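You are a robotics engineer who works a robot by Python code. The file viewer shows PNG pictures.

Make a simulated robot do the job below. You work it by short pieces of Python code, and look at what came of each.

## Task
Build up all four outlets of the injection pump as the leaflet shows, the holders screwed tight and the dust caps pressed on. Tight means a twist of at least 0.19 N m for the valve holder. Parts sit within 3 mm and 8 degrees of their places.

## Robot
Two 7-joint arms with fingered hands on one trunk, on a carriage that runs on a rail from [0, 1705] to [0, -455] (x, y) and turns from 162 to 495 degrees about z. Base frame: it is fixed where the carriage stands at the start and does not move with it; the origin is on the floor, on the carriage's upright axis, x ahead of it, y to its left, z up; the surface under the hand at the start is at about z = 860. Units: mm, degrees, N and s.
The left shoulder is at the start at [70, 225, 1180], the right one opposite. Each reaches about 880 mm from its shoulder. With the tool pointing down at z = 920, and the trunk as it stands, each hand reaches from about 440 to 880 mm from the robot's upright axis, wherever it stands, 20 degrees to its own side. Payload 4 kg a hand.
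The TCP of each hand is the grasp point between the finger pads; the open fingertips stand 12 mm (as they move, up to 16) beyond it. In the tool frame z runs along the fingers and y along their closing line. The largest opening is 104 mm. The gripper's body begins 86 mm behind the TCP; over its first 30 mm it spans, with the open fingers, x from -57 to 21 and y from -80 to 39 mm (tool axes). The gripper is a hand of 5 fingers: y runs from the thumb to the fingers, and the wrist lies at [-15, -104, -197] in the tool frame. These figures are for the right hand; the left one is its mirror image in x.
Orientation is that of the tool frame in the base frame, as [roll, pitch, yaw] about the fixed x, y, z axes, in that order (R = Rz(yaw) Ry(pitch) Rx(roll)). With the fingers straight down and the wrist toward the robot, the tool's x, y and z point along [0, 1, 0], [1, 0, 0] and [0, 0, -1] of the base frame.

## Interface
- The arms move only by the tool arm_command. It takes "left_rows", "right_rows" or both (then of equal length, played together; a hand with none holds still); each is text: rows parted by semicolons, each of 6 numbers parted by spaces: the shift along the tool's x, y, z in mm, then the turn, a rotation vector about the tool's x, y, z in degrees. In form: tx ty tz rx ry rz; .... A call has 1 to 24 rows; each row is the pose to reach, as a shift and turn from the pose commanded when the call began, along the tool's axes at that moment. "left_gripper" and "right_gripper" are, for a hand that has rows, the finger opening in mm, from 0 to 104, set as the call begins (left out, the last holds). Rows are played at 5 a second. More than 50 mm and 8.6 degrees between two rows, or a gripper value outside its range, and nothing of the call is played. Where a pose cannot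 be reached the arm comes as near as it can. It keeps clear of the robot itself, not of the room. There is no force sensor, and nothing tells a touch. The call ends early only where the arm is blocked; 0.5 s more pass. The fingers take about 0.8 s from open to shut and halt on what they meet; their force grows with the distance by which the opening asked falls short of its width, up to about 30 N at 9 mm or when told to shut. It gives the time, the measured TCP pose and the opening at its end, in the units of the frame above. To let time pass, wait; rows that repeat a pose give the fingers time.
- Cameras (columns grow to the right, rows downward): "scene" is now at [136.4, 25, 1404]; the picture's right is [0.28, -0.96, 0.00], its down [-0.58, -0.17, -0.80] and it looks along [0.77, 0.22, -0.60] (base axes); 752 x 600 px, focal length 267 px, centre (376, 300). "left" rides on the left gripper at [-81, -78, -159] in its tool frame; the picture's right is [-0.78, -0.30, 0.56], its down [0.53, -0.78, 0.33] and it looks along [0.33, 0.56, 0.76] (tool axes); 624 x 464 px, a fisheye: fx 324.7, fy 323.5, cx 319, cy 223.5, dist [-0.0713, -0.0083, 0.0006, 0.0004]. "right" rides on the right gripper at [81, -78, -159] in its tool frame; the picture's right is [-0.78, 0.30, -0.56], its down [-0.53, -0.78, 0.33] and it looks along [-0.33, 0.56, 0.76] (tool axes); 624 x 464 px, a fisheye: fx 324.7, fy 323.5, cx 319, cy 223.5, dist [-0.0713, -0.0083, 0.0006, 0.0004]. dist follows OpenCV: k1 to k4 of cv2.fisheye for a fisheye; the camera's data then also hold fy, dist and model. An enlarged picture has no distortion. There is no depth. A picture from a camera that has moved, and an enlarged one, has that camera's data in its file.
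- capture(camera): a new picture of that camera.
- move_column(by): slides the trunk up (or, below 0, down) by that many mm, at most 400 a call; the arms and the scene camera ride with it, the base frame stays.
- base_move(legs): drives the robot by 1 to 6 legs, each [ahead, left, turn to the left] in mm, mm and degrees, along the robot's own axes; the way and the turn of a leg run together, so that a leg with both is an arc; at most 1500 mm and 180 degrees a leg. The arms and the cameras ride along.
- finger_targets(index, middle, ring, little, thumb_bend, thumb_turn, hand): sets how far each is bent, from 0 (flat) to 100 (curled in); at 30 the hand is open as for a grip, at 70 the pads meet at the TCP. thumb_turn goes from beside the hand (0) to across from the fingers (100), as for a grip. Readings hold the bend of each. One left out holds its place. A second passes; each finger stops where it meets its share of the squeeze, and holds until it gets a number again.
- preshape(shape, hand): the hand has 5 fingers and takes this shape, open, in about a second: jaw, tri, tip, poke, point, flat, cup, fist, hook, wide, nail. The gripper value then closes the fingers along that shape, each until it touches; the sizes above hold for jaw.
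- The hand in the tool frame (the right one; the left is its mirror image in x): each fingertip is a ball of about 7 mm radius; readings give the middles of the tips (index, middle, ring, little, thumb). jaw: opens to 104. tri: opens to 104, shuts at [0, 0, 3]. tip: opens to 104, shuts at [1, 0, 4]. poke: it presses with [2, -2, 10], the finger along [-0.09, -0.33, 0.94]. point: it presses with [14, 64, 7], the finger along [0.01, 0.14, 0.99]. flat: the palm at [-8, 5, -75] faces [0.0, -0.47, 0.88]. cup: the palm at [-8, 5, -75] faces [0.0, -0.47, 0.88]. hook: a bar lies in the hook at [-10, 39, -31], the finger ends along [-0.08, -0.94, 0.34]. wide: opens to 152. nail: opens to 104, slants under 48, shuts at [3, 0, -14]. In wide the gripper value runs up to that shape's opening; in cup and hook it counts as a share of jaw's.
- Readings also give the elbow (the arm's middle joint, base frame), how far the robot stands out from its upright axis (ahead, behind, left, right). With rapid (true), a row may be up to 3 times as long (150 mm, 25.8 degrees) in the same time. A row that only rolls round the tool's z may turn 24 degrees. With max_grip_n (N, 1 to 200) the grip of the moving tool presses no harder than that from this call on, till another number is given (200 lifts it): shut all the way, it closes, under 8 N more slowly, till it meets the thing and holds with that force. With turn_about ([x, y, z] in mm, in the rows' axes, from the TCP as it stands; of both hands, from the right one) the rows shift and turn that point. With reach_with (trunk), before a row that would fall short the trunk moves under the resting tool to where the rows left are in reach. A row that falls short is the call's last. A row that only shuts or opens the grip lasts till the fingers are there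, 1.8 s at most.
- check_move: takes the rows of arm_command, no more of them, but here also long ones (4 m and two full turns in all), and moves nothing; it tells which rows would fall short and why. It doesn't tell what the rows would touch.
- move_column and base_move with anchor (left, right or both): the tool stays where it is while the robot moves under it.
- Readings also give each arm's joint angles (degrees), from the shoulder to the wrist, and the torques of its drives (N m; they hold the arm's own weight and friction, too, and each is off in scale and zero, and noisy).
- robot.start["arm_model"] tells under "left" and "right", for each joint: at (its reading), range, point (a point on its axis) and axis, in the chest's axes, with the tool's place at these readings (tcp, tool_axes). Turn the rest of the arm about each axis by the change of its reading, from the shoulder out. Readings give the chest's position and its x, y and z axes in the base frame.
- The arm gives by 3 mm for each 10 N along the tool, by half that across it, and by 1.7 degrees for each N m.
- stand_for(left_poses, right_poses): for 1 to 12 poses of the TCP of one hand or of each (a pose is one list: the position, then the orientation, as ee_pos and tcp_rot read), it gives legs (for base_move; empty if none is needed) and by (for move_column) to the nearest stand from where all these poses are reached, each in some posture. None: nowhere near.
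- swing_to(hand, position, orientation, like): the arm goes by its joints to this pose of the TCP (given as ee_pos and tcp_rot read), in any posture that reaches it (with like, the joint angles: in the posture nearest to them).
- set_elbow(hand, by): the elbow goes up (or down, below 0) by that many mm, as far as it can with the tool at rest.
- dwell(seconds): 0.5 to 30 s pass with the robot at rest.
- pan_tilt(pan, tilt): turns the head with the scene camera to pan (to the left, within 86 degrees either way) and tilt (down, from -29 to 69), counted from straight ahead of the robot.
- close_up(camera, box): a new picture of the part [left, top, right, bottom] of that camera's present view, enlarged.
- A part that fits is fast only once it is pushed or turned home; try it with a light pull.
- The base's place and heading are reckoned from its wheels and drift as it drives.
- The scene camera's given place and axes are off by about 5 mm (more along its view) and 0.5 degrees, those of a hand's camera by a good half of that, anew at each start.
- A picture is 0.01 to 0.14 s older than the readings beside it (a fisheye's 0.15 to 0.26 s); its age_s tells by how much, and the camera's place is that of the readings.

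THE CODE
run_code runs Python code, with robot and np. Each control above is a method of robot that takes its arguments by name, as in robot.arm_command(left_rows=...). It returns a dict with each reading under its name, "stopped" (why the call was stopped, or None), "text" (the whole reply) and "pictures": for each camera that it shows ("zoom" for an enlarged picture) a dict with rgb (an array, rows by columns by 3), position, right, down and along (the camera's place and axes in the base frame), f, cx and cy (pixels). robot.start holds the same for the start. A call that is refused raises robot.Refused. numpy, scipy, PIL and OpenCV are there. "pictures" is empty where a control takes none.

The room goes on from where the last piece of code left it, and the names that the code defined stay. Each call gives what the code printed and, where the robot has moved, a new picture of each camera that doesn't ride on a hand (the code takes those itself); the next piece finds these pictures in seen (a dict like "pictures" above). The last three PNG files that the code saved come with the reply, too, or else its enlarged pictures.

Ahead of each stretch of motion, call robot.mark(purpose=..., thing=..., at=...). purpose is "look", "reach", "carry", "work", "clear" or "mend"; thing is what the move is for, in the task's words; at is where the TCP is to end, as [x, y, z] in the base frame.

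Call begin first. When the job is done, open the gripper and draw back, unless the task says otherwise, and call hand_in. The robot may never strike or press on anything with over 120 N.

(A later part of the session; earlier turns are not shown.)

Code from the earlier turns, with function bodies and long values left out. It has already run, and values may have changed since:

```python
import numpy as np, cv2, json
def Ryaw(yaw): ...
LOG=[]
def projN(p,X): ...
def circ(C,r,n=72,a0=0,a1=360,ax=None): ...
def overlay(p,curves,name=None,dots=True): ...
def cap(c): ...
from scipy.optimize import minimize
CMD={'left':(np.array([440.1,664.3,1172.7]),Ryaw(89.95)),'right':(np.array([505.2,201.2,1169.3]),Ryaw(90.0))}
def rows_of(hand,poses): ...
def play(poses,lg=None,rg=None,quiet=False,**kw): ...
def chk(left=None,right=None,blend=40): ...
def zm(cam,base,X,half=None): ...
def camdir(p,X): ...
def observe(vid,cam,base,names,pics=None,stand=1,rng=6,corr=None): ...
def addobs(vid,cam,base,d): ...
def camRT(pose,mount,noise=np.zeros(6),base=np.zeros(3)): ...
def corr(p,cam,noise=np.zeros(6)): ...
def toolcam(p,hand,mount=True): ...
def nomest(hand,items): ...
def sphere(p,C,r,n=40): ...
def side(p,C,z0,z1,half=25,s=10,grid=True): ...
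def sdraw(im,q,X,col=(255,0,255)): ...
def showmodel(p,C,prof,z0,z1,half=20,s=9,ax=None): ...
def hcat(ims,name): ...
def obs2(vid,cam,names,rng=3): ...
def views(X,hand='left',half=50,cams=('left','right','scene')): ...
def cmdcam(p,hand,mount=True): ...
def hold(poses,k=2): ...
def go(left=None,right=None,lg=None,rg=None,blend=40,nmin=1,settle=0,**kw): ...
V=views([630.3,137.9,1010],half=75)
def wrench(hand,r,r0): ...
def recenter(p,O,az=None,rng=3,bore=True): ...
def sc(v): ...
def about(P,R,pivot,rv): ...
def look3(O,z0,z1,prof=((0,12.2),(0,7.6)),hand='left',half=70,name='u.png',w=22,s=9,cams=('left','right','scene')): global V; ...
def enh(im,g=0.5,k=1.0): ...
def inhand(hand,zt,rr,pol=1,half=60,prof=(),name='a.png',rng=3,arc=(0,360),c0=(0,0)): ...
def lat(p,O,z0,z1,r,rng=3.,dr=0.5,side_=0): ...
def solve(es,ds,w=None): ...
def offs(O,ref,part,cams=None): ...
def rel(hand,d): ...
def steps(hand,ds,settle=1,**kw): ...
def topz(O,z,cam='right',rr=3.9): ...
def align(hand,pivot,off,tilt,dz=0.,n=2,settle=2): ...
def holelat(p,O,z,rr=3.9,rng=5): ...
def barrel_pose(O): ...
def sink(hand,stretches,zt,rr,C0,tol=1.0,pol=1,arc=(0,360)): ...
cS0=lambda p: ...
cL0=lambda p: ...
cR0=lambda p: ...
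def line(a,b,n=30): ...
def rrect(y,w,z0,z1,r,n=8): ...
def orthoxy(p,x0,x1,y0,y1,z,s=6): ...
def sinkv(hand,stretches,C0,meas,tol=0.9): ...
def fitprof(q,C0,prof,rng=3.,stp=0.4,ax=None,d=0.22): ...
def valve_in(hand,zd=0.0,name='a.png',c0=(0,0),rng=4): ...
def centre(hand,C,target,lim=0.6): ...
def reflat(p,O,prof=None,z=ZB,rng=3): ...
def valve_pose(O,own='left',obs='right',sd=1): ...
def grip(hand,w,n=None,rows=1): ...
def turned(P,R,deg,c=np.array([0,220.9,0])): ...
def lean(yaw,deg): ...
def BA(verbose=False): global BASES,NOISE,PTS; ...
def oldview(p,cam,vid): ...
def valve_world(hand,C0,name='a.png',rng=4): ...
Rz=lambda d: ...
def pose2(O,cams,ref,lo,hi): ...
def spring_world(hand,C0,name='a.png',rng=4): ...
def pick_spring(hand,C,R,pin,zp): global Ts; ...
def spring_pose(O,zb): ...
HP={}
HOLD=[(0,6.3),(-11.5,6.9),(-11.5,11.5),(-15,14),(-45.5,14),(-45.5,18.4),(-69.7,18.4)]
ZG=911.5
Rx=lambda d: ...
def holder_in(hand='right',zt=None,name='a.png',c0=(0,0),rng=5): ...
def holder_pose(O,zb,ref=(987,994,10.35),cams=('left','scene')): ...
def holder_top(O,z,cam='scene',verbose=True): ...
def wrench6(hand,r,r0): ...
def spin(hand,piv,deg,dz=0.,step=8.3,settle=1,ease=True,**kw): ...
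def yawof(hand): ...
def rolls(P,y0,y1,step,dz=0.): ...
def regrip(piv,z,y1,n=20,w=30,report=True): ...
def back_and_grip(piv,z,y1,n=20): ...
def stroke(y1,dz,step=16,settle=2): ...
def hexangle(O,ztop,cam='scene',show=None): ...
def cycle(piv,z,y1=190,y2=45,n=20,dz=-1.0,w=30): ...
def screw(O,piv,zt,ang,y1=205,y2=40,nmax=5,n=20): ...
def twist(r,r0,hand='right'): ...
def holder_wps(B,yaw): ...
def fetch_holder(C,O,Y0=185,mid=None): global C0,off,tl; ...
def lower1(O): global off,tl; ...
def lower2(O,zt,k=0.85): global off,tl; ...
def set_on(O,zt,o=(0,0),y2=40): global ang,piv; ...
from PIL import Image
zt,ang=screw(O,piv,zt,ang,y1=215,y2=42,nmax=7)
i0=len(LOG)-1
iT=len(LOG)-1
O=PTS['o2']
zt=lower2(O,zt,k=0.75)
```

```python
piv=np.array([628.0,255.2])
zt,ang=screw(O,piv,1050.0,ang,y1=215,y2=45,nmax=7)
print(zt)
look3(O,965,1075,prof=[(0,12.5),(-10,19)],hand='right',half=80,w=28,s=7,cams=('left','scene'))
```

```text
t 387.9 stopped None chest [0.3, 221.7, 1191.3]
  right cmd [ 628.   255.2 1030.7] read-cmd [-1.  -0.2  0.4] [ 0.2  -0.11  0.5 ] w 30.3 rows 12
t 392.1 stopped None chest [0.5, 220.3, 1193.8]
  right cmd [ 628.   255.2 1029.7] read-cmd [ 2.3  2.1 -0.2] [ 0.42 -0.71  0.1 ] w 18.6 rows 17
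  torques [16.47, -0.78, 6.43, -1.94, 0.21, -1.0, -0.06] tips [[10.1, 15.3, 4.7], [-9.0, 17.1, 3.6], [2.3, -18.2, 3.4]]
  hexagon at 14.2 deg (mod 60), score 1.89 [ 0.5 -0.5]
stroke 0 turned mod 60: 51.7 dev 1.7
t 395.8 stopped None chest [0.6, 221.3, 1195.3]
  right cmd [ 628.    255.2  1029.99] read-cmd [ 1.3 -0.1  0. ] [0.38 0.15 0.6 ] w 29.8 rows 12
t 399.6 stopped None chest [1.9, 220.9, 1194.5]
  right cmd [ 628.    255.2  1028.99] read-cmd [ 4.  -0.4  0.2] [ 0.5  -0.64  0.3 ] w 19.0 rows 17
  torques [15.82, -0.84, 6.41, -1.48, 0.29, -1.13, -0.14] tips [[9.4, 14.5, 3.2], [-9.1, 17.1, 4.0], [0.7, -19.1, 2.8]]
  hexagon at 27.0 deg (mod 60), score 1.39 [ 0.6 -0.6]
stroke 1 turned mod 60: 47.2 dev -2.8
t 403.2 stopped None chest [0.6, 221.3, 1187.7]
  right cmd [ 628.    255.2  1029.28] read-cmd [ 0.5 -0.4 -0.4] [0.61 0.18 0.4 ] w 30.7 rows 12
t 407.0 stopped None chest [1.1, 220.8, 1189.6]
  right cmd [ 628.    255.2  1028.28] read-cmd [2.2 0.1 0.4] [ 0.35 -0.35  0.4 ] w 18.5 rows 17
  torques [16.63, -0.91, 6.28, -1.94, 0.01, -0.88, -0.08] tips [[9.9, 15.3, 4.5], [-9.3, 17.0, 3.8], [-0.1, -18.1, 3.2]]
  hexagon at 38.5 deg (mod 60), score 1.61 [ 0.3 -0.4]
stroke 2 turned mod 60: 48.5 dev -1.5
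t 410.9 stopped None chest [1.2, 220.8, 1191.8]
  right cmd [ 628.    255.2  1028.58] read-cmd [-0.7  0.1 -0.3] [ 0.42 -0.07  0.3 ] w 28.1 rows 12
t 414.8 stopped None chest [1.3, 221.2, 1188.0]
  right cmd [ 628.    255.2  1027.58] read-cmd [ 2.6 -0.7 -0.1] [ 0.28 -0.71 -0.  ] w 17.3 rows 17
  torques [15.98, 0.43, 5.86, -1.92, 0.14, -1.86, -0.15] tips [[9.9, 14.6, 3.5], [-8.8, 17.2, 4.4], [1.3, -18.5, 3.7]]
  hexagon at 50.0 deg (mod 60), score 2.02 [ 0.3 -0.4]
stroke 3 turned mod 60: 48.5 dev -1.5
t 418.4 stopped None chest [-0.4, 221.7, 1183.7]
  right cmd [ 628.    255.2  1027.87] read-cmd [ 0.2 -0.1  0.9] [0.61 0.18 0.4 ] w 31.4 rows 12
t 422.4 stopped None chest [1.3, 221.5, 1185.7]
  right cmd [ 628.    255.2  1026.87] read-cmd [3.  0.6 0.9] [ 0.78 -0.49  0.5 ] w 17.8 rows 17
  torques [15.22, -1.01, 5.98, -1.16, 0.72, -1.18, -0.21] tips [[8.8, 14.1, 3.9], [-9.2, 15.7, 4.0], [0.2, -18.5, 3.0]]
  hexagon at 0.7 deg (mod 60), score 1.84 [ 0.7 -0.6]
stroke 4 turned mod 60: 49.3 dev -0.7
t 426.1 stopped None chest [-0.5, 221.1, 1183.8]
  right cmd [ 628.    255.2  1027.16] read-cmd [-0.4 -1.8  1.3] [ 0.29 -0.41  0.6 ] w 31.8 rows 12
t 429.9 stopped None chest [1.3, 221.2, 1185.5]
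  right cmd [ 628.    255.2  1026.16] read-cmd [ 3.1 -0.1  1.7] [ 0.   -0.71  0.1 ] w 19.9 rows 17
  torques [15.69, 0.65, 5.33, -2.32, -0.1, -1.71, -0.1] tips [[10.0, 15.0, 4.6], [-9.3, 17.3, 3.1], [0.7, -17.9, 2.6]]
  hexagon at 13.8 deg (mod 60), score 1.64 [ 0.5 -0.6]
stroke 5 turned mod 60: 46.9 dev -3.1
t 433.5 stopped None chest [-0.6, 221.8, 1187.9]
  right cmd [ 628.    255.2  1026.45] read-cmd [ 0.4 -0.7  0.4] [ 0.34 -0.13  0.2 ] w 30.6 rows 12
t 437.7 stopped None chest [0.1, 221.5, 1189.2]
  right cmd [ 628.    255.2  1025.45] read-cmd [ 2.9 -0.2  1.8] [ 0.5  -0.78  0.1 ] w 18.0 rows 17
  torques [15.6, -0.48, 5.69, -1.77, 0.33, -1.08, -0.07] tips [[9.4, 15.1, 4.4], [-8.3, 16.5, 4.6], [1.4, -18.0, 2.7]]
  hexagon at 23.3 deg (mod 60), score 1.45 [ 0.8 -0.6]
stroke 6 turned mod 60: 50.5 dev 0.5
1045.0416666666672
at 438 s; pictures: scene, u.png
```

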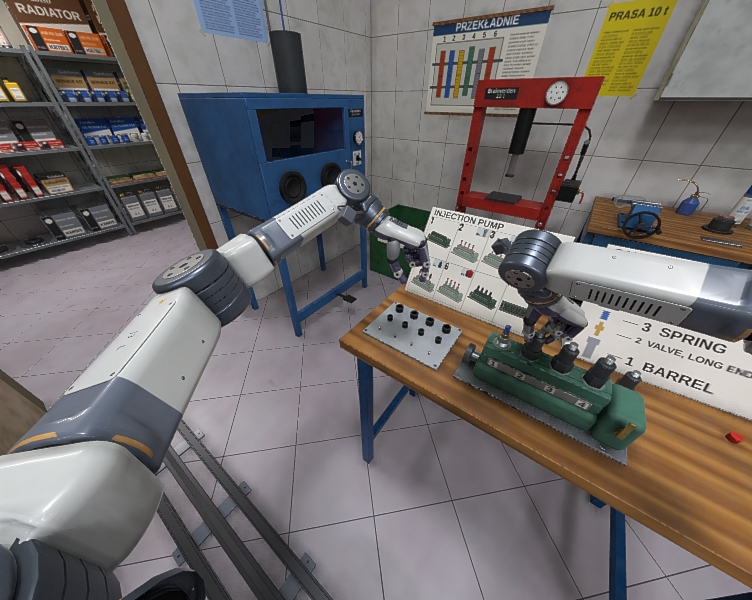

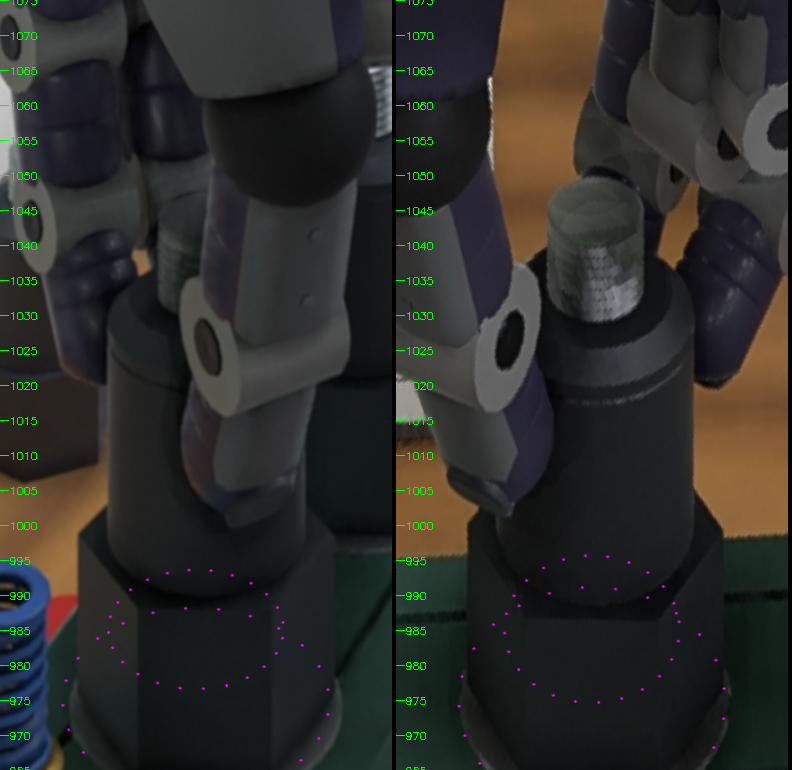

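```python
def finish(O,piv,ang,y1=200,first=65,stage=25,ymin=70):
    global iT,i0
    P,R=CMD['right']; y0=yawof('right'); Pn=np.array([piv[0],piv[1],1025.5])
    play({'right':[(P,R),(P,R),(Pn,Ryaw(y0))]+rolls(Pn,y0,y1,22)},rg=30,quiet=True)
    y=y1-first
    r=play(hold({'right':[(Pn,Ryaw(y1))]*4+rolls(Pn,y1,y,14)},2),rg=0,max_grip_n=28,quiet=True); d=first
    while True:
        a=hexangle(O,1044.8); dev=((ang-a)-d+30)%60-30; ang=a; th=r['right_fingertips'][4]; iT=len(LOG)-1
        print('  yaw',y,'dev %.1f'%dev,'thumb',th,'torques',r['right_joint torques'])
        if th[0]<-6 or dev<-14 or y-stage<ymin or r['stopped']: break
        r=play(hold({'right':rolls(Pn,y,y-stage,12.6)},2),quiet=True); y-=stage; d=stage
    return ang
ang=finish(O,piv,ang)
look3(O,965,1075,prof=[(0,12.5),(-10,19)],hand='right',half=80,w=28,s=7,cams=('left','scene'))
```

```text
t 441.2 stopped None chest [-0.3, 221.9, 1185.3]
  right cmd [ 628.   255.2 1025.5] read-cmd [ 0.2 -0.7  0.4] [ 0.42 -0.27  0.6 ] w 31.6 rows 12
t 444.0 stopped None chest [-0.0, 221.7, 1191.7]
  right cmd [ 628.   255.2 1025.5] read-cmd [-0.3  0.1 -0.4] [ 0.21 -0.21  0.5 ] w 19.4 rows 12
  hexagon at 17.9 deg (mod 60), score 1.79 [ 1.5 -0.6]
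  yaw 135 dev 0.4 thumb [0.1, -18.5, 3.0] torques [15.39, -0.49, 8.77, -3.0, -0.67, 0.49, 0.05]
t 445.2 stopped None chest [1.6, 222.0, 1187.7]
  right cmd [ 628.   255.2 1025.5] read-cmd [-0.5  1.5 -0.8] [ 0.1  -0.28  0.2 ] w 18.7 rows 5
  hexagon at 52.7 deg (mod 60), score 2.22 [ 1.1 -0.7]
  yaw 110 dev 0.2 thumb [-1.0, -17.4, 1.5] torques [15.82, 0.53, 7.32, -3.18, -1.02, -0.77, 0.04]
t 446.4 stopped None chest [1.1, 223.0, 1189.5]
  right cmd [ 628.   255.2 1025.5] read-cmd [ 1.1  3.8 -0.7] [ 0.26 -0.52  0.5 ] w 17.9 rows 5
  hexagon at 43.0 deg (mod 60), score 2.05 [ 0.9 -0.6]
  yaw 85 dev -15.3 thumb [-5.2, -16.8, 1.9] torques [16.39, 1.69, 6.63, -3.1, -0.91, -1.75, 0.04]
at 446 s; pictures: scene, u.png
```

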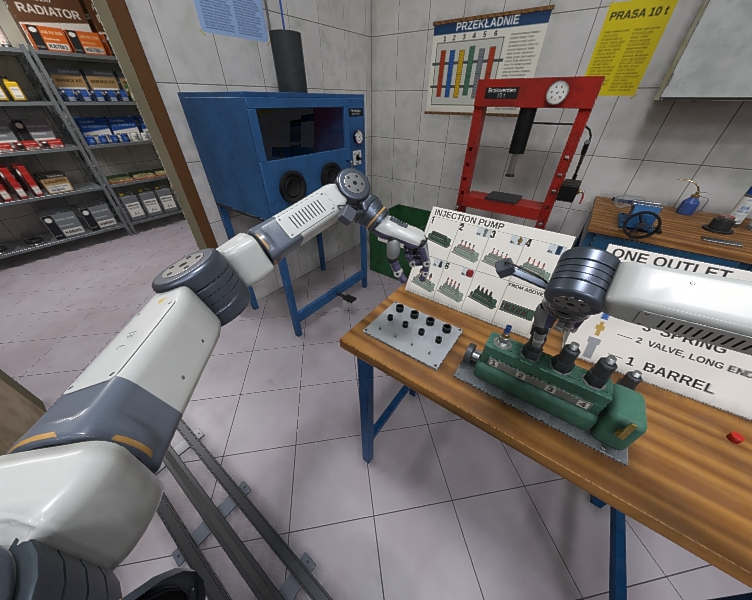

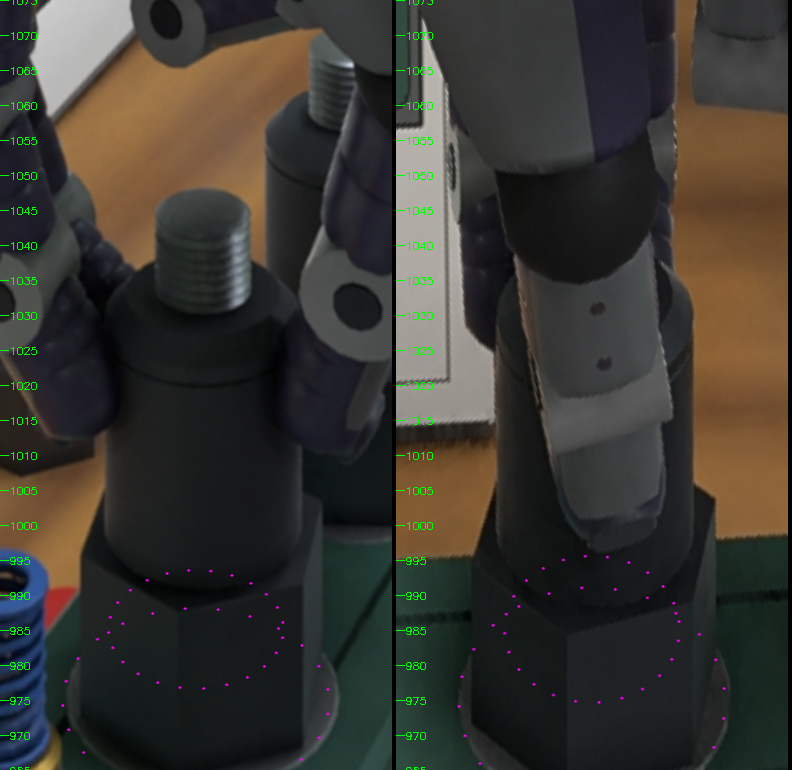

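```python
Pn=CMD['right'][0].copy()
r=play(hold({'right':rolls(Pn,85,67,9)},2),quiet=True); iT=len(LOG)-1
print(r['right_joint torques'],r['right_fingertips'],r['right_joint angles'])
a1=hexangle(O,1044.8); print('turned',(ang-a1+10)%60-10); ang=a1
robot.mark(purpose='clear',thing='valve holder on outlet 2',at=[float(piv[0]),float(piv[1]),1075.])
r=grip('right',32,None,1); print(twist(LOG[iT],LOG[-1]), LOG[iT]['right_tcp_rot'], LOG[-1]['right_tcp_rot'], r['right_joint torques']); a2=hexangle(O,1044.8); holder_top(O,1045)
```

```text
t 447.5 stopped None chest [1.6, 222.9, 1187.7]
  right cmd [ 628.   255.2 1025.5] read-cmd [ 2.1  2.7 -0.7] [ 0.23 -0.75  0.9 ] w 17.3 rows 5
[16.27, 1.88, 5.92, -3.02, -0.53, -2.31, 0.05] [[10.9, 13.5, 3.6], [-10.0, 17.3, 3.8], [-25.1, -5.3, -64.9], [-38.0, -6.1, -69.5], [-3.7, -16.7, 2.0]] [106.1, 34.4, -105.3, 100.2, 66.0, -92.5, 107.7]
  hexagon at 32.8 deg (mod 60), score 1.65 [ 0.9 -0.7]
turned 10.199036989574523
t 448.9 stopped None chest [-0.6, 221.6, 1187.8]
  right cmd [ 628.   255.2 1025.5] read-cmd [-0.7 -0.3 -0.4] [ 0.03 -0.45  0.3 ] w 30.4 rows 1
[[8.9, 22.5, 3.5], [-9.0, 23.6, 3.9], [-25.5, -7.8, -58.0], [-36.0, -7.7, -62.9], [-0.6, -24.0, 3.0]] [57.0, 58.0, 97.0, 97.0, 59.0, 100.0]
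(array([-8.1, -0.5, -2.9]), np.float64(-0.36), np.float64(0.04)) [179.4, -0.5, 67.9] [179.6, -0.2, 67.3] [15.97, -0.71, 6.94, -2.84, -0.86, -0.27, 0.05]
  hexagon at 32.6 deg (mod 60), score 1.70 [ 1.1 -0.7]
  holder top z 1045.44 lateral 0.58 score 2.2
at 449 s; pictures: scene, 1100_zoom.png, 1103_zoom.png, 1105_zoom.png
```

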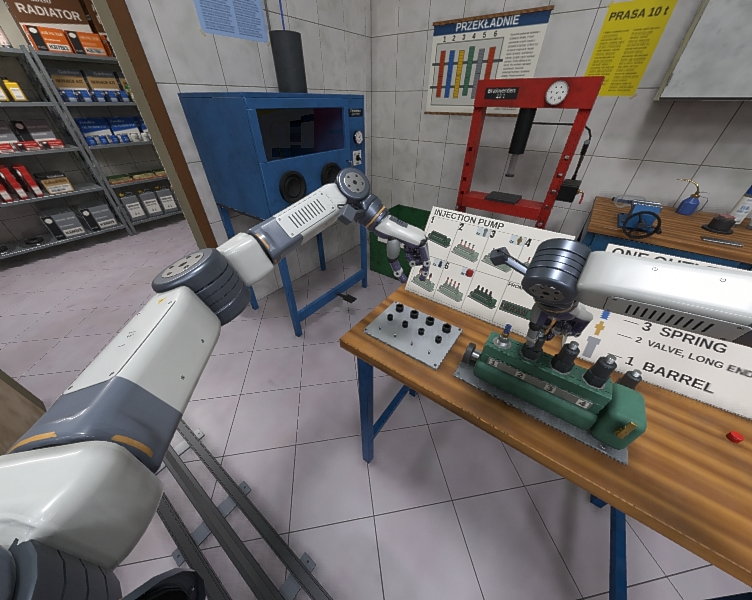

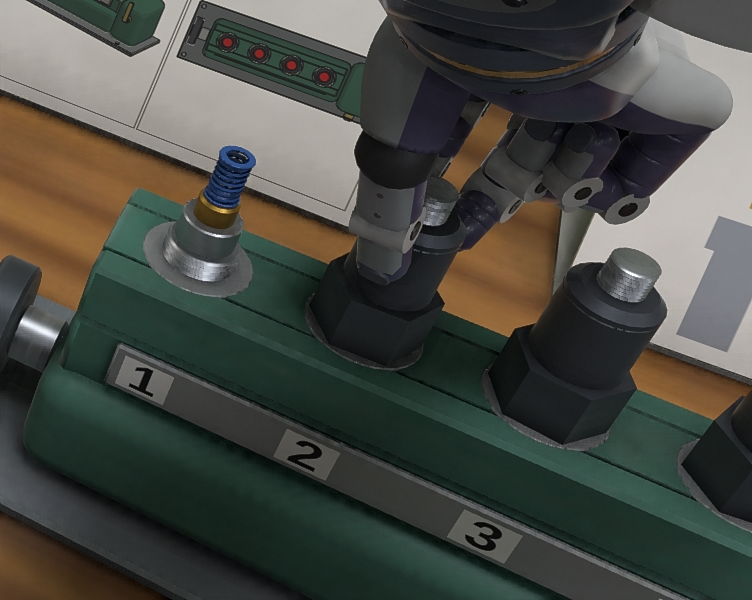

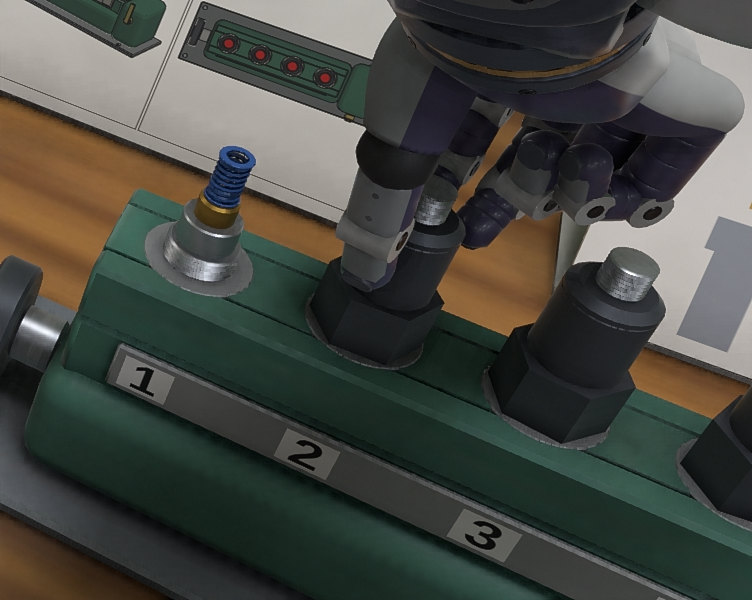

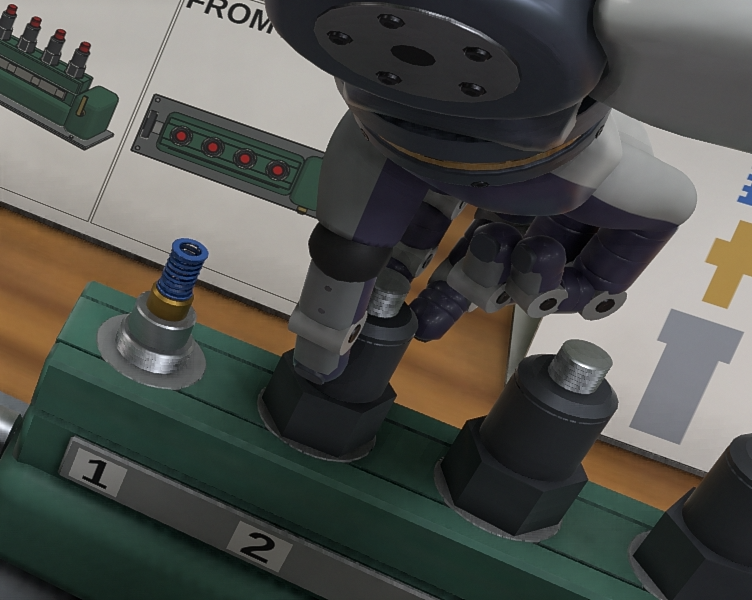

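```python
B=np.array(HP['h3'][:2])+[-1.1,-1.6]
wps=holder_wps(B,90); wps[1]=([715,140,1068],wps[1][1])
chk(right=wps,blend=[14,50,25])
p=corr(cap('scene'),'scene'); q=corr(zm('scene',p,[760,60,900]),'scene')
overlay(q,[circ(np.array([*HP['h3'][:2],930.2-dz]),r2,36) for dz,r2 in HOLD],'a.png')
```

```text
rows 14
every row is in reach
right fingertips at the last pose, as now bent (base frame): [[794.0, 53.0, 908.0], [794.0, 35.0, 907.0], [764.0, 19.0, 969.0], [763.0, 8.0, 974.0], [747.0, 44.0, 908.0]]
at 449 s; pictures: scene, a.png
```

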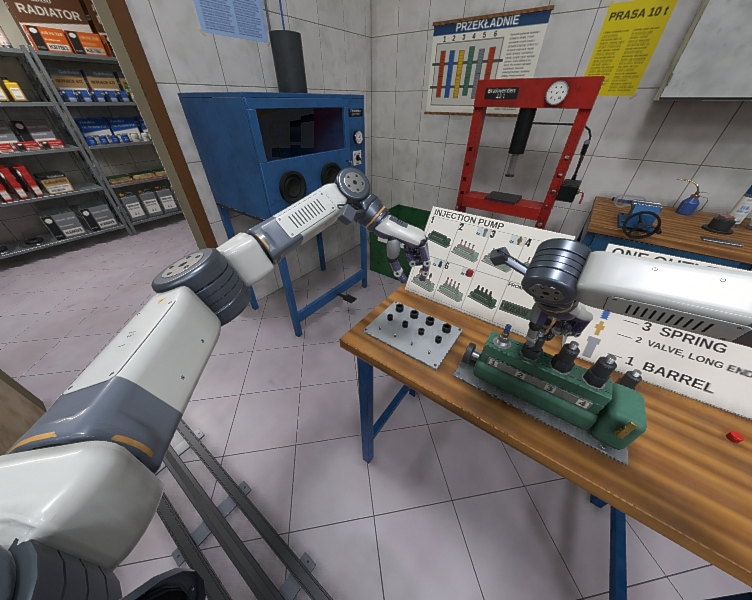

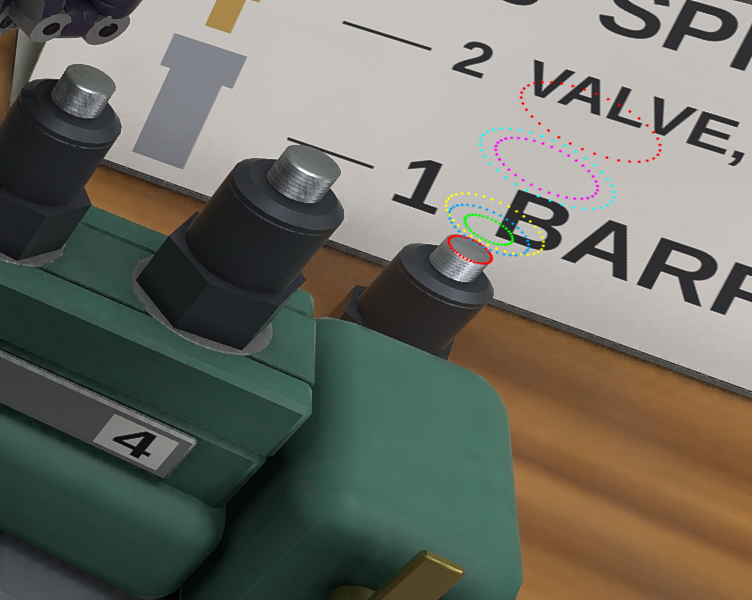

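```python
robot.mark(purpose='reach',thing='valve holder for outlet 1',at=[float(B[0]),float(B[1]),ZG])
r=go(right=wps,rg=42,blend=[14,50,25],settle=1)
C,q=holder_in()
Image.fromarray(cap('right')['rgb']).save('r.png')
```

```text
t 452.2 stopped None chest [-0.8, 221.7, 1187.1]
right [769.5, 44.4, 911.5] [-180.0, -0.2, 90.1] w 38.9 q [93.4, 58.9, -108.8, 81.1, 62.9, -49.6, 57.0] elb [421.1, -161.8, 1193.0]
  right cmd [769.88  43.9  911.5 ] read-cmd [-0.4  0.5  0. ] [0.2 0.  0.1] w 38.9 rows 15
tool xy [ -1.02   2.74 -18.7 ] 2.7
at 452 s; pictures: scene, a.png, r.png
```

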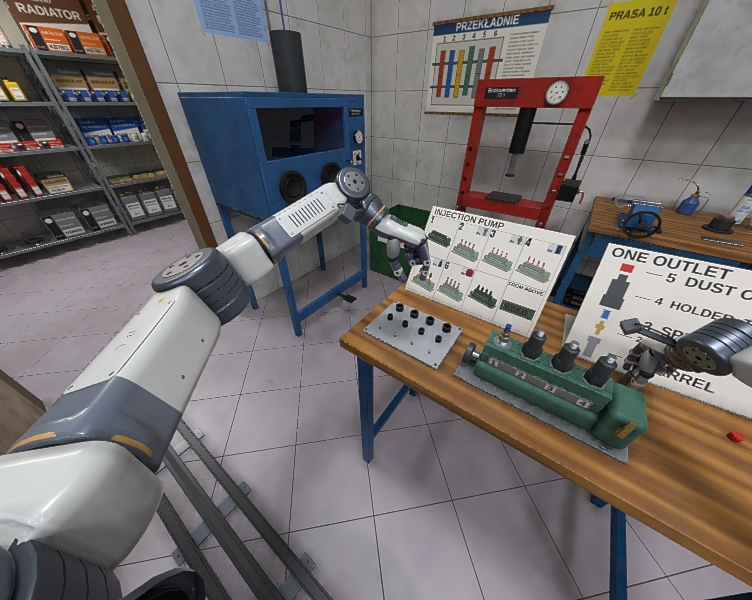

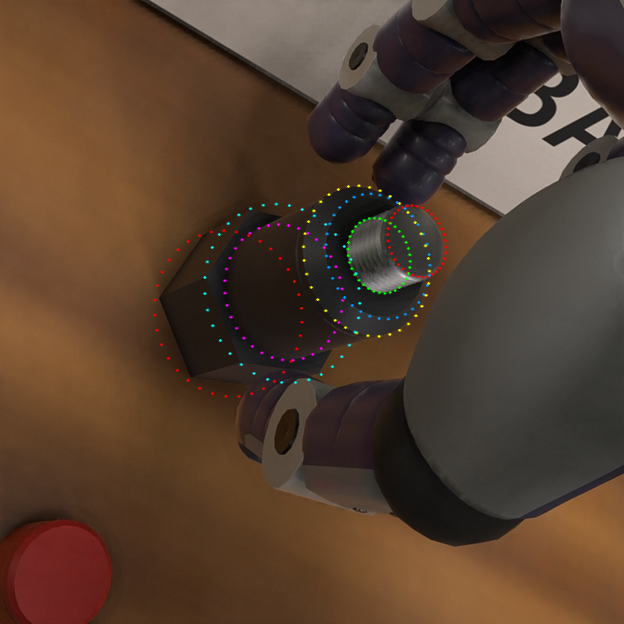

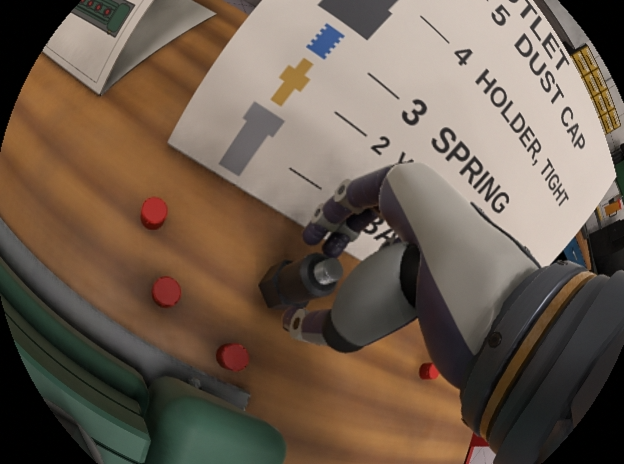

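```python
base=corr(cap('right'),'right'); CV={}
ims=[]
for k in ('cA','cB','cC','cR'):
    X=np.array([*PTS[k][:2],868.]); q=corr(zm('right',base,X,26),'right'); CV[k]=q
    ims.append(Image.fromarray(q['rgb']).resize((400,400)))
hcat([np.array(i) for i in ims],'c.png'); print({k:PTS[k] for k in CV})
```

```text
{'cA': array([766.50515522, 153.90006147, 874.59140926]), 'cB': array([725.15024548, 119.83562471, 875.15193979]), 'cC': array([708.01988004,  61.92402555, 874.49868799]), 'cR': array([ 763.20822986, -138.01799329,  874.17821361])}
at 452 s; pictures: c.png
```

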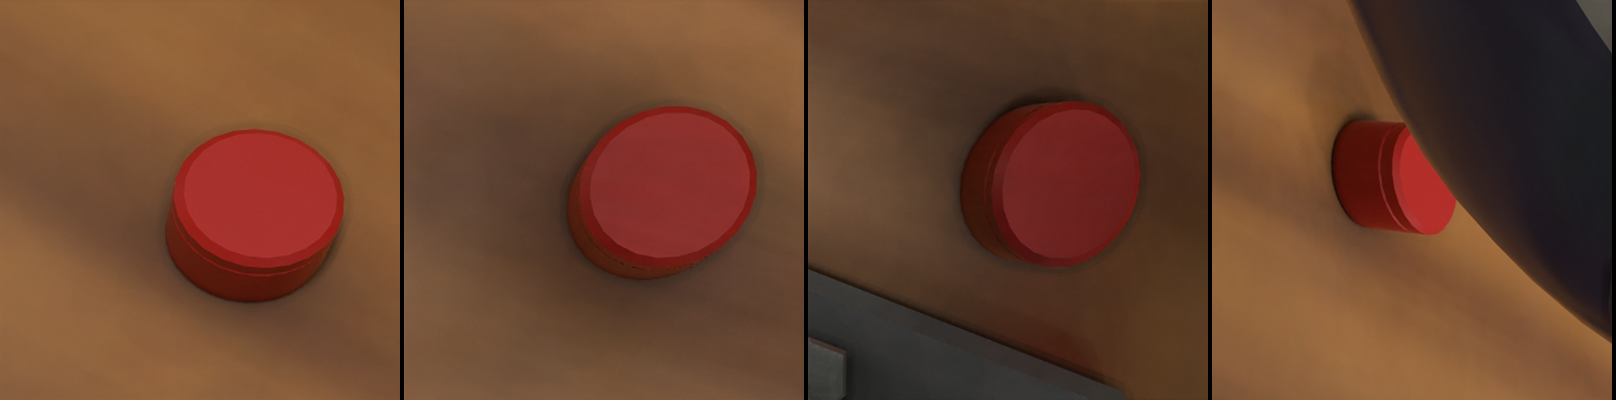

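```python
def redmask(q):
    im=q['rgb'].astype(float); r,g,b=im[...,0],im[...,1],im[...,2]
    m=((r>1.0)&(g<0.42*r)&(b<0.45*r)&(r>40)).astype(np.uint8)
    m=cv2.morphologyEx(m,cv2.MORPH_CLOSE,np.ones((5,5),np.uint8))
    n,l,s,c=cv2.connectedComponentsWithStats(m)
    if n<2: return None
    return (l==1+np.argmax(s[1:,4])).astype(np.uint8)
def capsil(q,x,y,zb,r=9.4,h=14.4,ch=1.0):
    pts=np.vstack([circ(np.array([x,y,zb]),r-.1,60),circ(np.array([x,y,zb+h-ch]),r,60),circ(np.array([x,y,zb+h]),r-ch,60)])
    return cv2.convexHull(projN(q,pts).astype(np.float32))
def capfit(q,X,zb=860.4,free=False,r=9.4,h=14.4):
    m=redmask(q); cs=max(cv2.findContours(m,cv2.RETR_EXTERNAL,cv2.CHAIN_APPROX_NONE)[0],key=len)[::6,0].astype(float)
    def res(v):
        H=capsil(q,v[0],v[1],zb,*(v[2:] if free else (r,h))); return np.array([cv2.pointPolygonTest(H,(float(a),float(b)),True) for a,b in cs])
    from scipy.optimize import least_squares
    uv=cs.mean(0); x0=np.array(X[:2],float)
    o=least_squares(lambda v:projN(q,np.array([[v[0],v[1],zb+h/2]]))[0]-uv,x0,diff_step=1e-4); x0=o.x
    o=least_squares(res,list(x0)+([r,h] if free else []),loss='soft_l1',f_scale=1.5,diff_step=None,jac='3-point',x_scale=1.,method='trf') if 0 else minimize(lambda v:np.sqrt(res(v)**2+1).mean(),list(x0)+([r,h] if free else []),method='Nelder-Mead',options=dict(initial_simplex=np.vstack([list(x0)+([r,h] if free else [])]*(5 if free else 3))+np.vstack([np.zeros(4 if free else 2),.5*np.eye(4 if free else 2)]),xatol=.01,fatol=1e-3))
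    return o.x,o.fun
for k in CV:
    print(k,PTS[k].round(1),capfit(CV[k],PTS[k]),capfit(CV[k],PTS[k],free=True))
print(CV['cA']['position'])
```

```text
cA [766.5 153.9 874.6] (array([767.92758042, 149.4729033 ]), np.float64(1.6358971904710156)) (array([767.82393972, 149.46396389,   9.2606879 ,  14.77829995]), np.float64(1.221056307225369))
cB [725.2 119.8 875.2] (array([726.75349344, 115.65073579]), np.float64(2.1921452668559898)) (array([726.69305518, 115.64562858,   9.28304335,  14.61286503]), np.float64(1.6779181435980117))
cC [708.   61.9 874.5] (array([709.83233242,  58.39254001]), np.float64(2.735335942963886)) (array([709.78397276,  58.49098818,   9.23798607,  14.91266872]), np.float64(2.2358036094026423))
cR [ 763.2 -138.   874.2] (array([ 764.13934427, -138.82947394]), np.float64(6.487127405868184)) (array([ 764.03389778, -138.8506895 ,    9.20175505,   13.04607702]), np.float64(5.286464480655845))
[ 688.06939845  124.07554973 1072.45235308]
at 452 s; pictures: none, as the robot has not moved
```

```python
CAPS={'cA':np.array([767.8,149.5]),'cB':np.array([726.7,115.65]),'cC':np.array([709.8,58.45]),'cR':np.array([764.1,-138.8])}
O=PTS['o1']
fetch_holder(np.array([-0.8,2.3,-18.7]),O,mid=[([735,130,1112],135)])
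```

```text
t 452.8 stopped None chest [-0.7, 221.7, 1187.1]
  right cmd [771.58  43.1  911.5 ] read-cmd [ 0.8  1.6 -0.2] [0.2 0.  0.1] w 38.9 rows 1
t 454.8 stopped None chest [-0.6, 221.7, 1187.1]
  right cmd [771.58  43.1  911.5 ] read-cmd [ 0.8  1.6 -0.4] [0.2 0.  0.1] w 19.4 rows 3
[[8.8, 16.2, 4.8], [-8.3, 18.9, 3.6], [-23.8, -7.6, -64.3], [-35.9, -6.8, -69.2], [-0.3, -17.4, 2.9]] [63.0, 61.0, 100.0, 100.0, 63.0, 100.0]
tool xy [ -1.52   2.15 -18.7 ] 2.8
t 459.4 stopped None chest [0.6, 220.9, 1184.8]
right [627.9, 311.1, 1083.2] [179.9, 0.1, -174.5] w 18.8 q [99.6, 38.4, -89.1, 76.2, 118.4, -68.8, -39.4] elb [469.8, -52.6, 1231.0]
  right cmd [ 626.84  310.56 1083.5 ] read-cmd [ 1.1  0.5 -0.3] [ 0.11 -0.09  0.5 ] w 18.8 rows 21
tool xy [ -1.83   2.6  -18.7 ] 2.7
  left: ref 0.44 r 10.45 hex 1.80/1.66 r 18.15 body 1.20 r 13.95 stub 1.40 r 7.05 lean -1.3 [-0.87 -0.49]
  scene: ref 1.94 r 10.15 hex 1.56/1.46 r 18.10 body 1.50 r 13.85 stub 0.80 r 6.85 lean -0.8 [ 0.04 -1.  ]
  offset [-1.9  0.2] lean deg [1.  0.8]
at 459 s; pictures: scene, a.png, u.png
```

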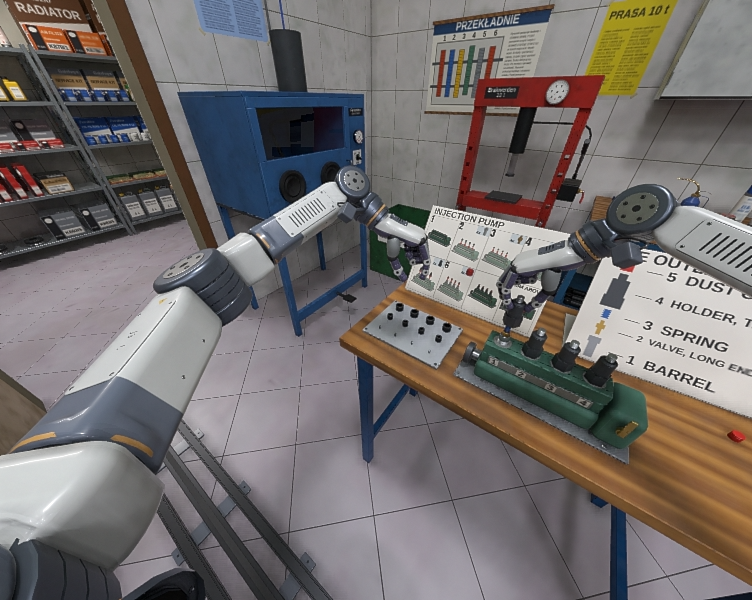

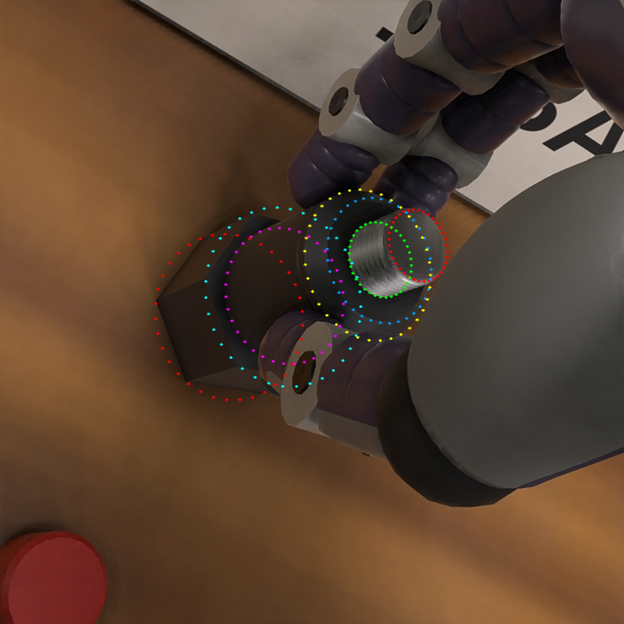

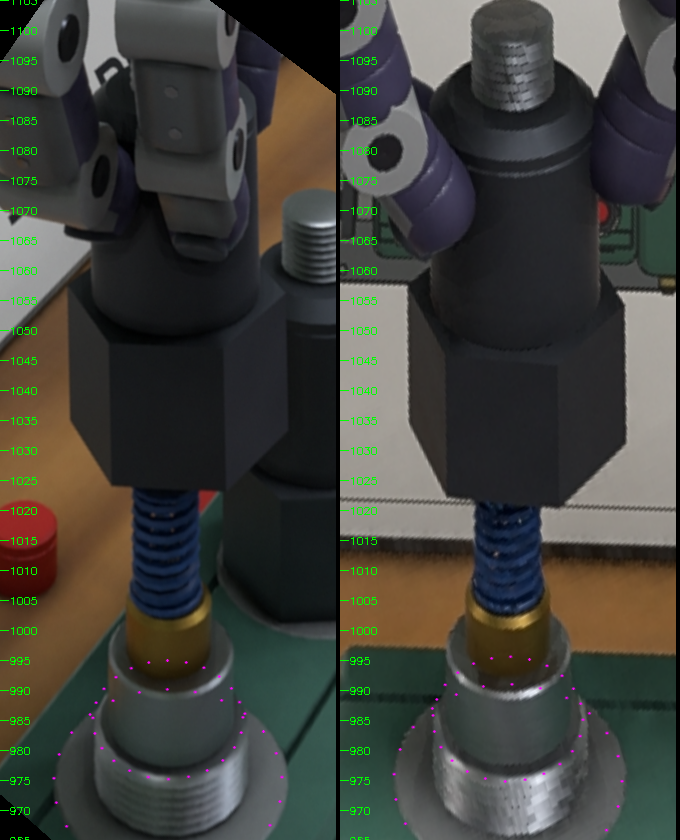

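```python
a,rr,e=lat(V['scene'],O,975,982,12.75,dr=0.2,rng=4); print(a,rr)
off=np.array([-0.7,-1.3]); tl=np.radians([0.8,0.7])
zt=lower1(O)
```

```text
0.4000000000000039 12.900000000000006
t 461.1 stopped None chest [0.6, 220.9, 1184.8]
  right cmd [ 626.79  311.21 1060.44] read-cmd [ 0.1 -0.1 -0.1] [ 0.09 -0.23  0.31] w 18.8 rows 8
  left: ref 0.56 r 12.75 hex 1.30/1.30 r 18.25 body 1.20 r 14.15 stub -0.60 r 6.95 lean -0.2 [-0.87 -0.49]
  scene: ref 0.50 r 12.80 hex 0.50/0.50 r 18.15 body 0.60 r 13.85 stub 0.36 r 6.90 lean -0.1 [ 0.04 -1.  ]
  offset [-0.86 -0.05] lean deg [0.2 0.1]
  holder top z 1079.27 lateral 0.39 score 2.9
at 461 s; pictures: scene, u.png
```

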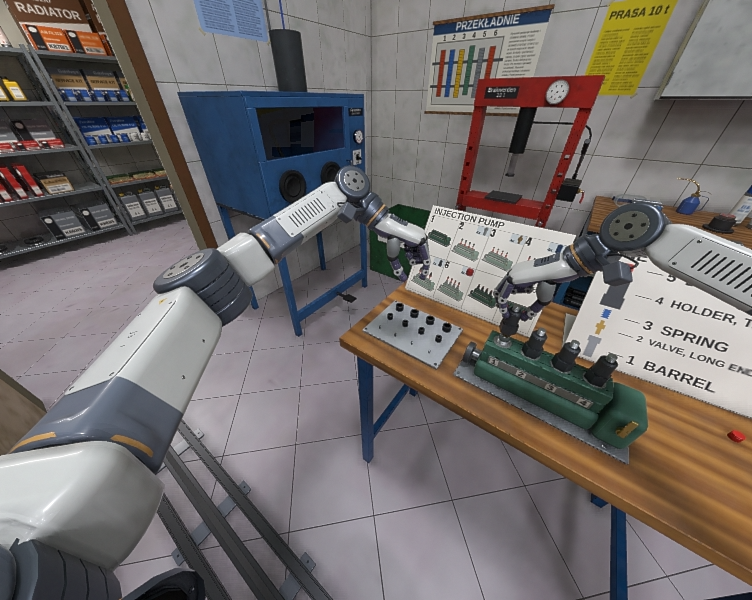

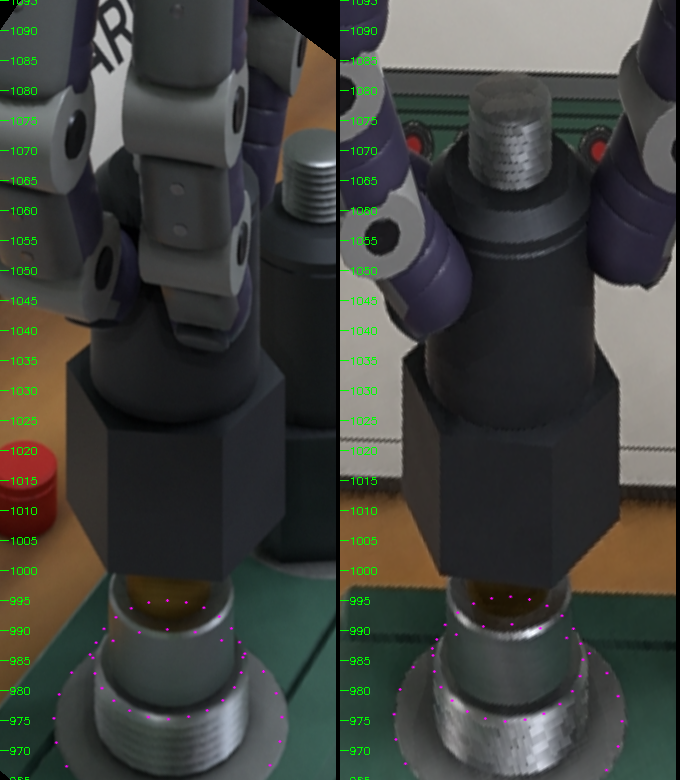

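```python
zt=lower2(O,zt+0.6,k=0.6)
```

```text
t 462.6 stopped None chest [0.5, 220.8, 1184.8]
  right cmd [ 627.3   311.24 1040.07] read-cmd [-1.6 -0.  -0.8] [ 0.   -0.34  0.2 ] w 18.2 rows 7
force [-2.  -1.2  1.4]
  left: ref 0.90 r 12.60 hex 0.16/0.60 r 18.20 body 0.56 r 14.20 stub 5.70 r 6.85 lean 0.9 [-0.87 -0.49]
  scene: ref 0.50 r 12.70 hex 0.60/0.70 r 18.15 body 0.90 r 13.95 stub 1.30 r 6.85 lean 0.7 [ 0.04 -1.  ]
  offset [0.98 0.04] lean deg [-0.6 -0.7]
  holder top z 1058.23 lateral 1.27 score 2.7
at 463 s; pictures: scene, u.png
```

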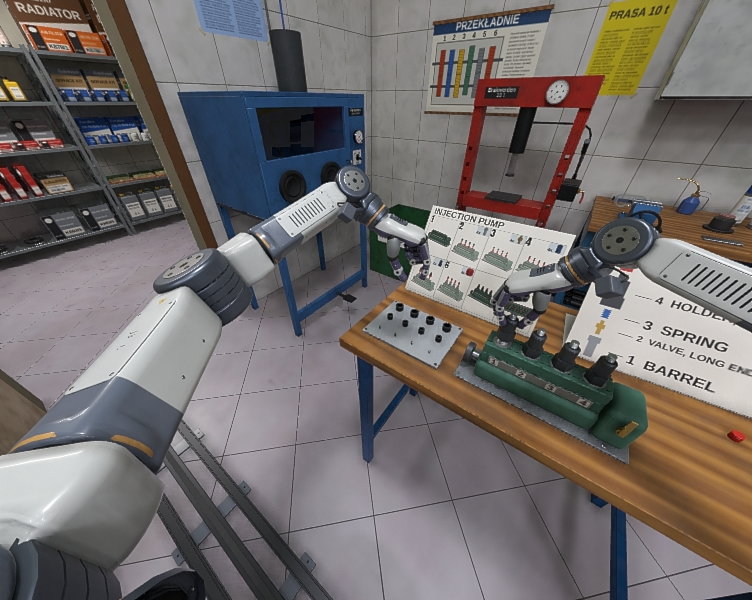

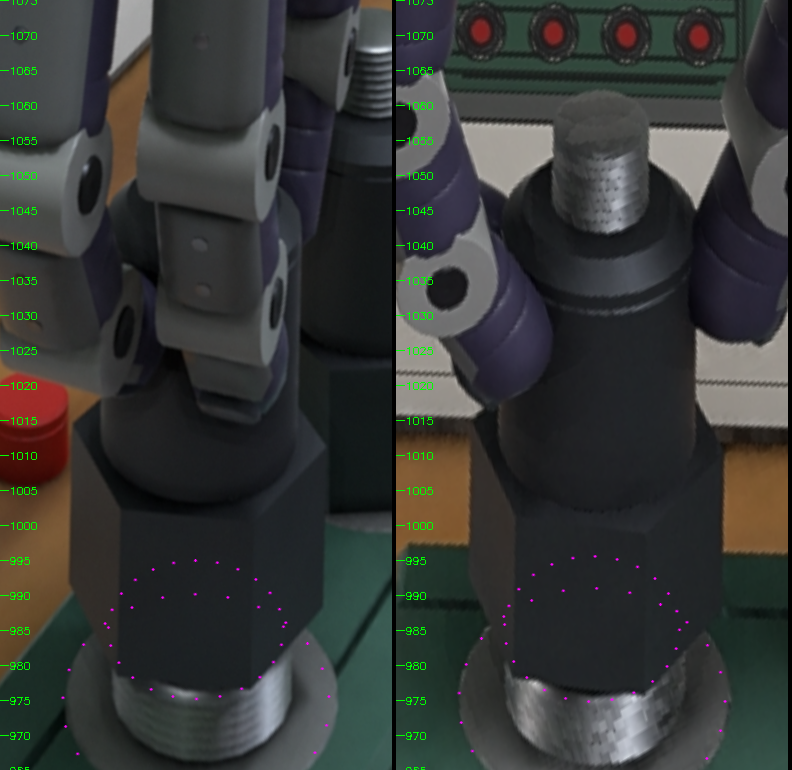

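```python
Pn=np.array([628.,312.8,1030.])
ps=[(Pn,Ryaw(y)) for y in list(range(185,39,-15))+[40]+list(range(60,221,20))]
print(robot.check_move(right_rows=rows_of('right',ps))['text'])
print(LOG[-1]['left_ee_pos'],LOG[-1]['left_fingertips'])
```

```text
every row is in reach
right fingertips at the last pose, as now bent (base frame): [[612.0, 318.0, 1026.0], [623.0, 332.0, 1027.0], [650.0, 325.0, 1096.0], [659.0, 332.0, 1101.0], [640.0, 300.0, 1027.0]]
[574.9, 524.9, 1098.5] [[-0.3, 19.5, 4.2], [8.2, -4.0, -46.6], [24.7, -6.6, -54.2], [36.9, -8.7, -61.5], [-1.0, -21.5, 2.6]]
at 463 s; pictures: scene
```

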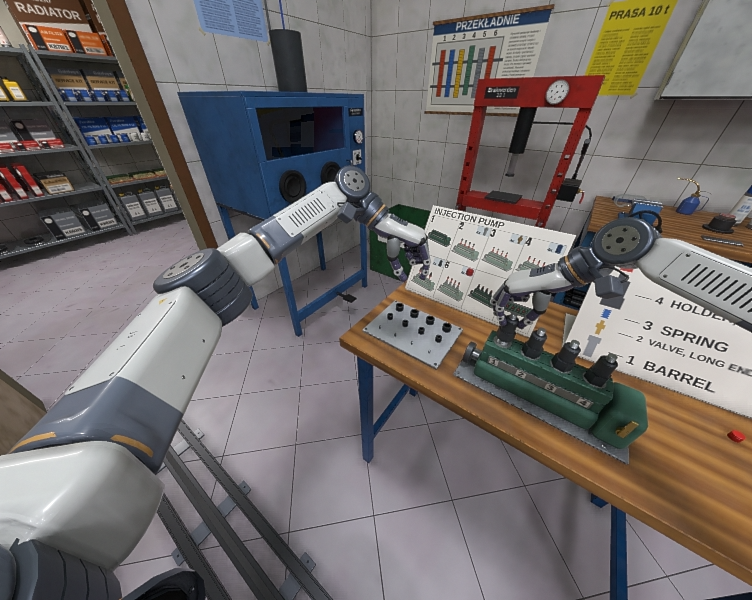

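```python
z=set_on(O,1058.3,(0.0,0.0),y2=50)
```

```text
t 463.7 stopped None chest [-0.6, 220.7, 1183.9]
  right cmd [ 627.3   311.24 1032.37] read-cmd [-0.1 -1.   2.8] [ 0.22 -0.52  0.41] w 18.3 rows 5
force [ 0.5  1.1 -6.9]
  holder top z 1054.58 lateral 0.58 score 3.0
tool xy [ -2.27   2.02 -18.7 ] 2.7
  hexagon at 23.9 deg (mod 60), score 2.24 [ 1.9 -0.2]
pivot [629.13 313.22] map [629.26 314.43]
t 466.6 stopped None chest [-0.2, 222.0, 1189.2]
  right cmd [ 629.01  315.91 1029.87] read-cmd [ 2.  -0.2  1.9] [ 0.01 -0.23  0.  ] w 18.5 rows 14
[16.67, 1.05, 5.1, -2.48, -0.22, -1.47, -0.1] [[7.8, 14.6, 3.3], [-8.0, 19.7, 3.4], [-24.5, -4.6, -66.2], [-36.7, -5.0, -70.6], [0.6, -16.5, 3.0]] [106.2, 17.9, -107.1, 82.3, 75.1, -101.1, 120.4]
  holder top z 1045.41 lateral 2.47 score 1.5
  hexagon at 11.4 deg (mod 60), score 2.34 [ 0.3 -0.5]
turned mod 60 12.5 hand 15.0
at 467 s; pictures: scene, u.png
```

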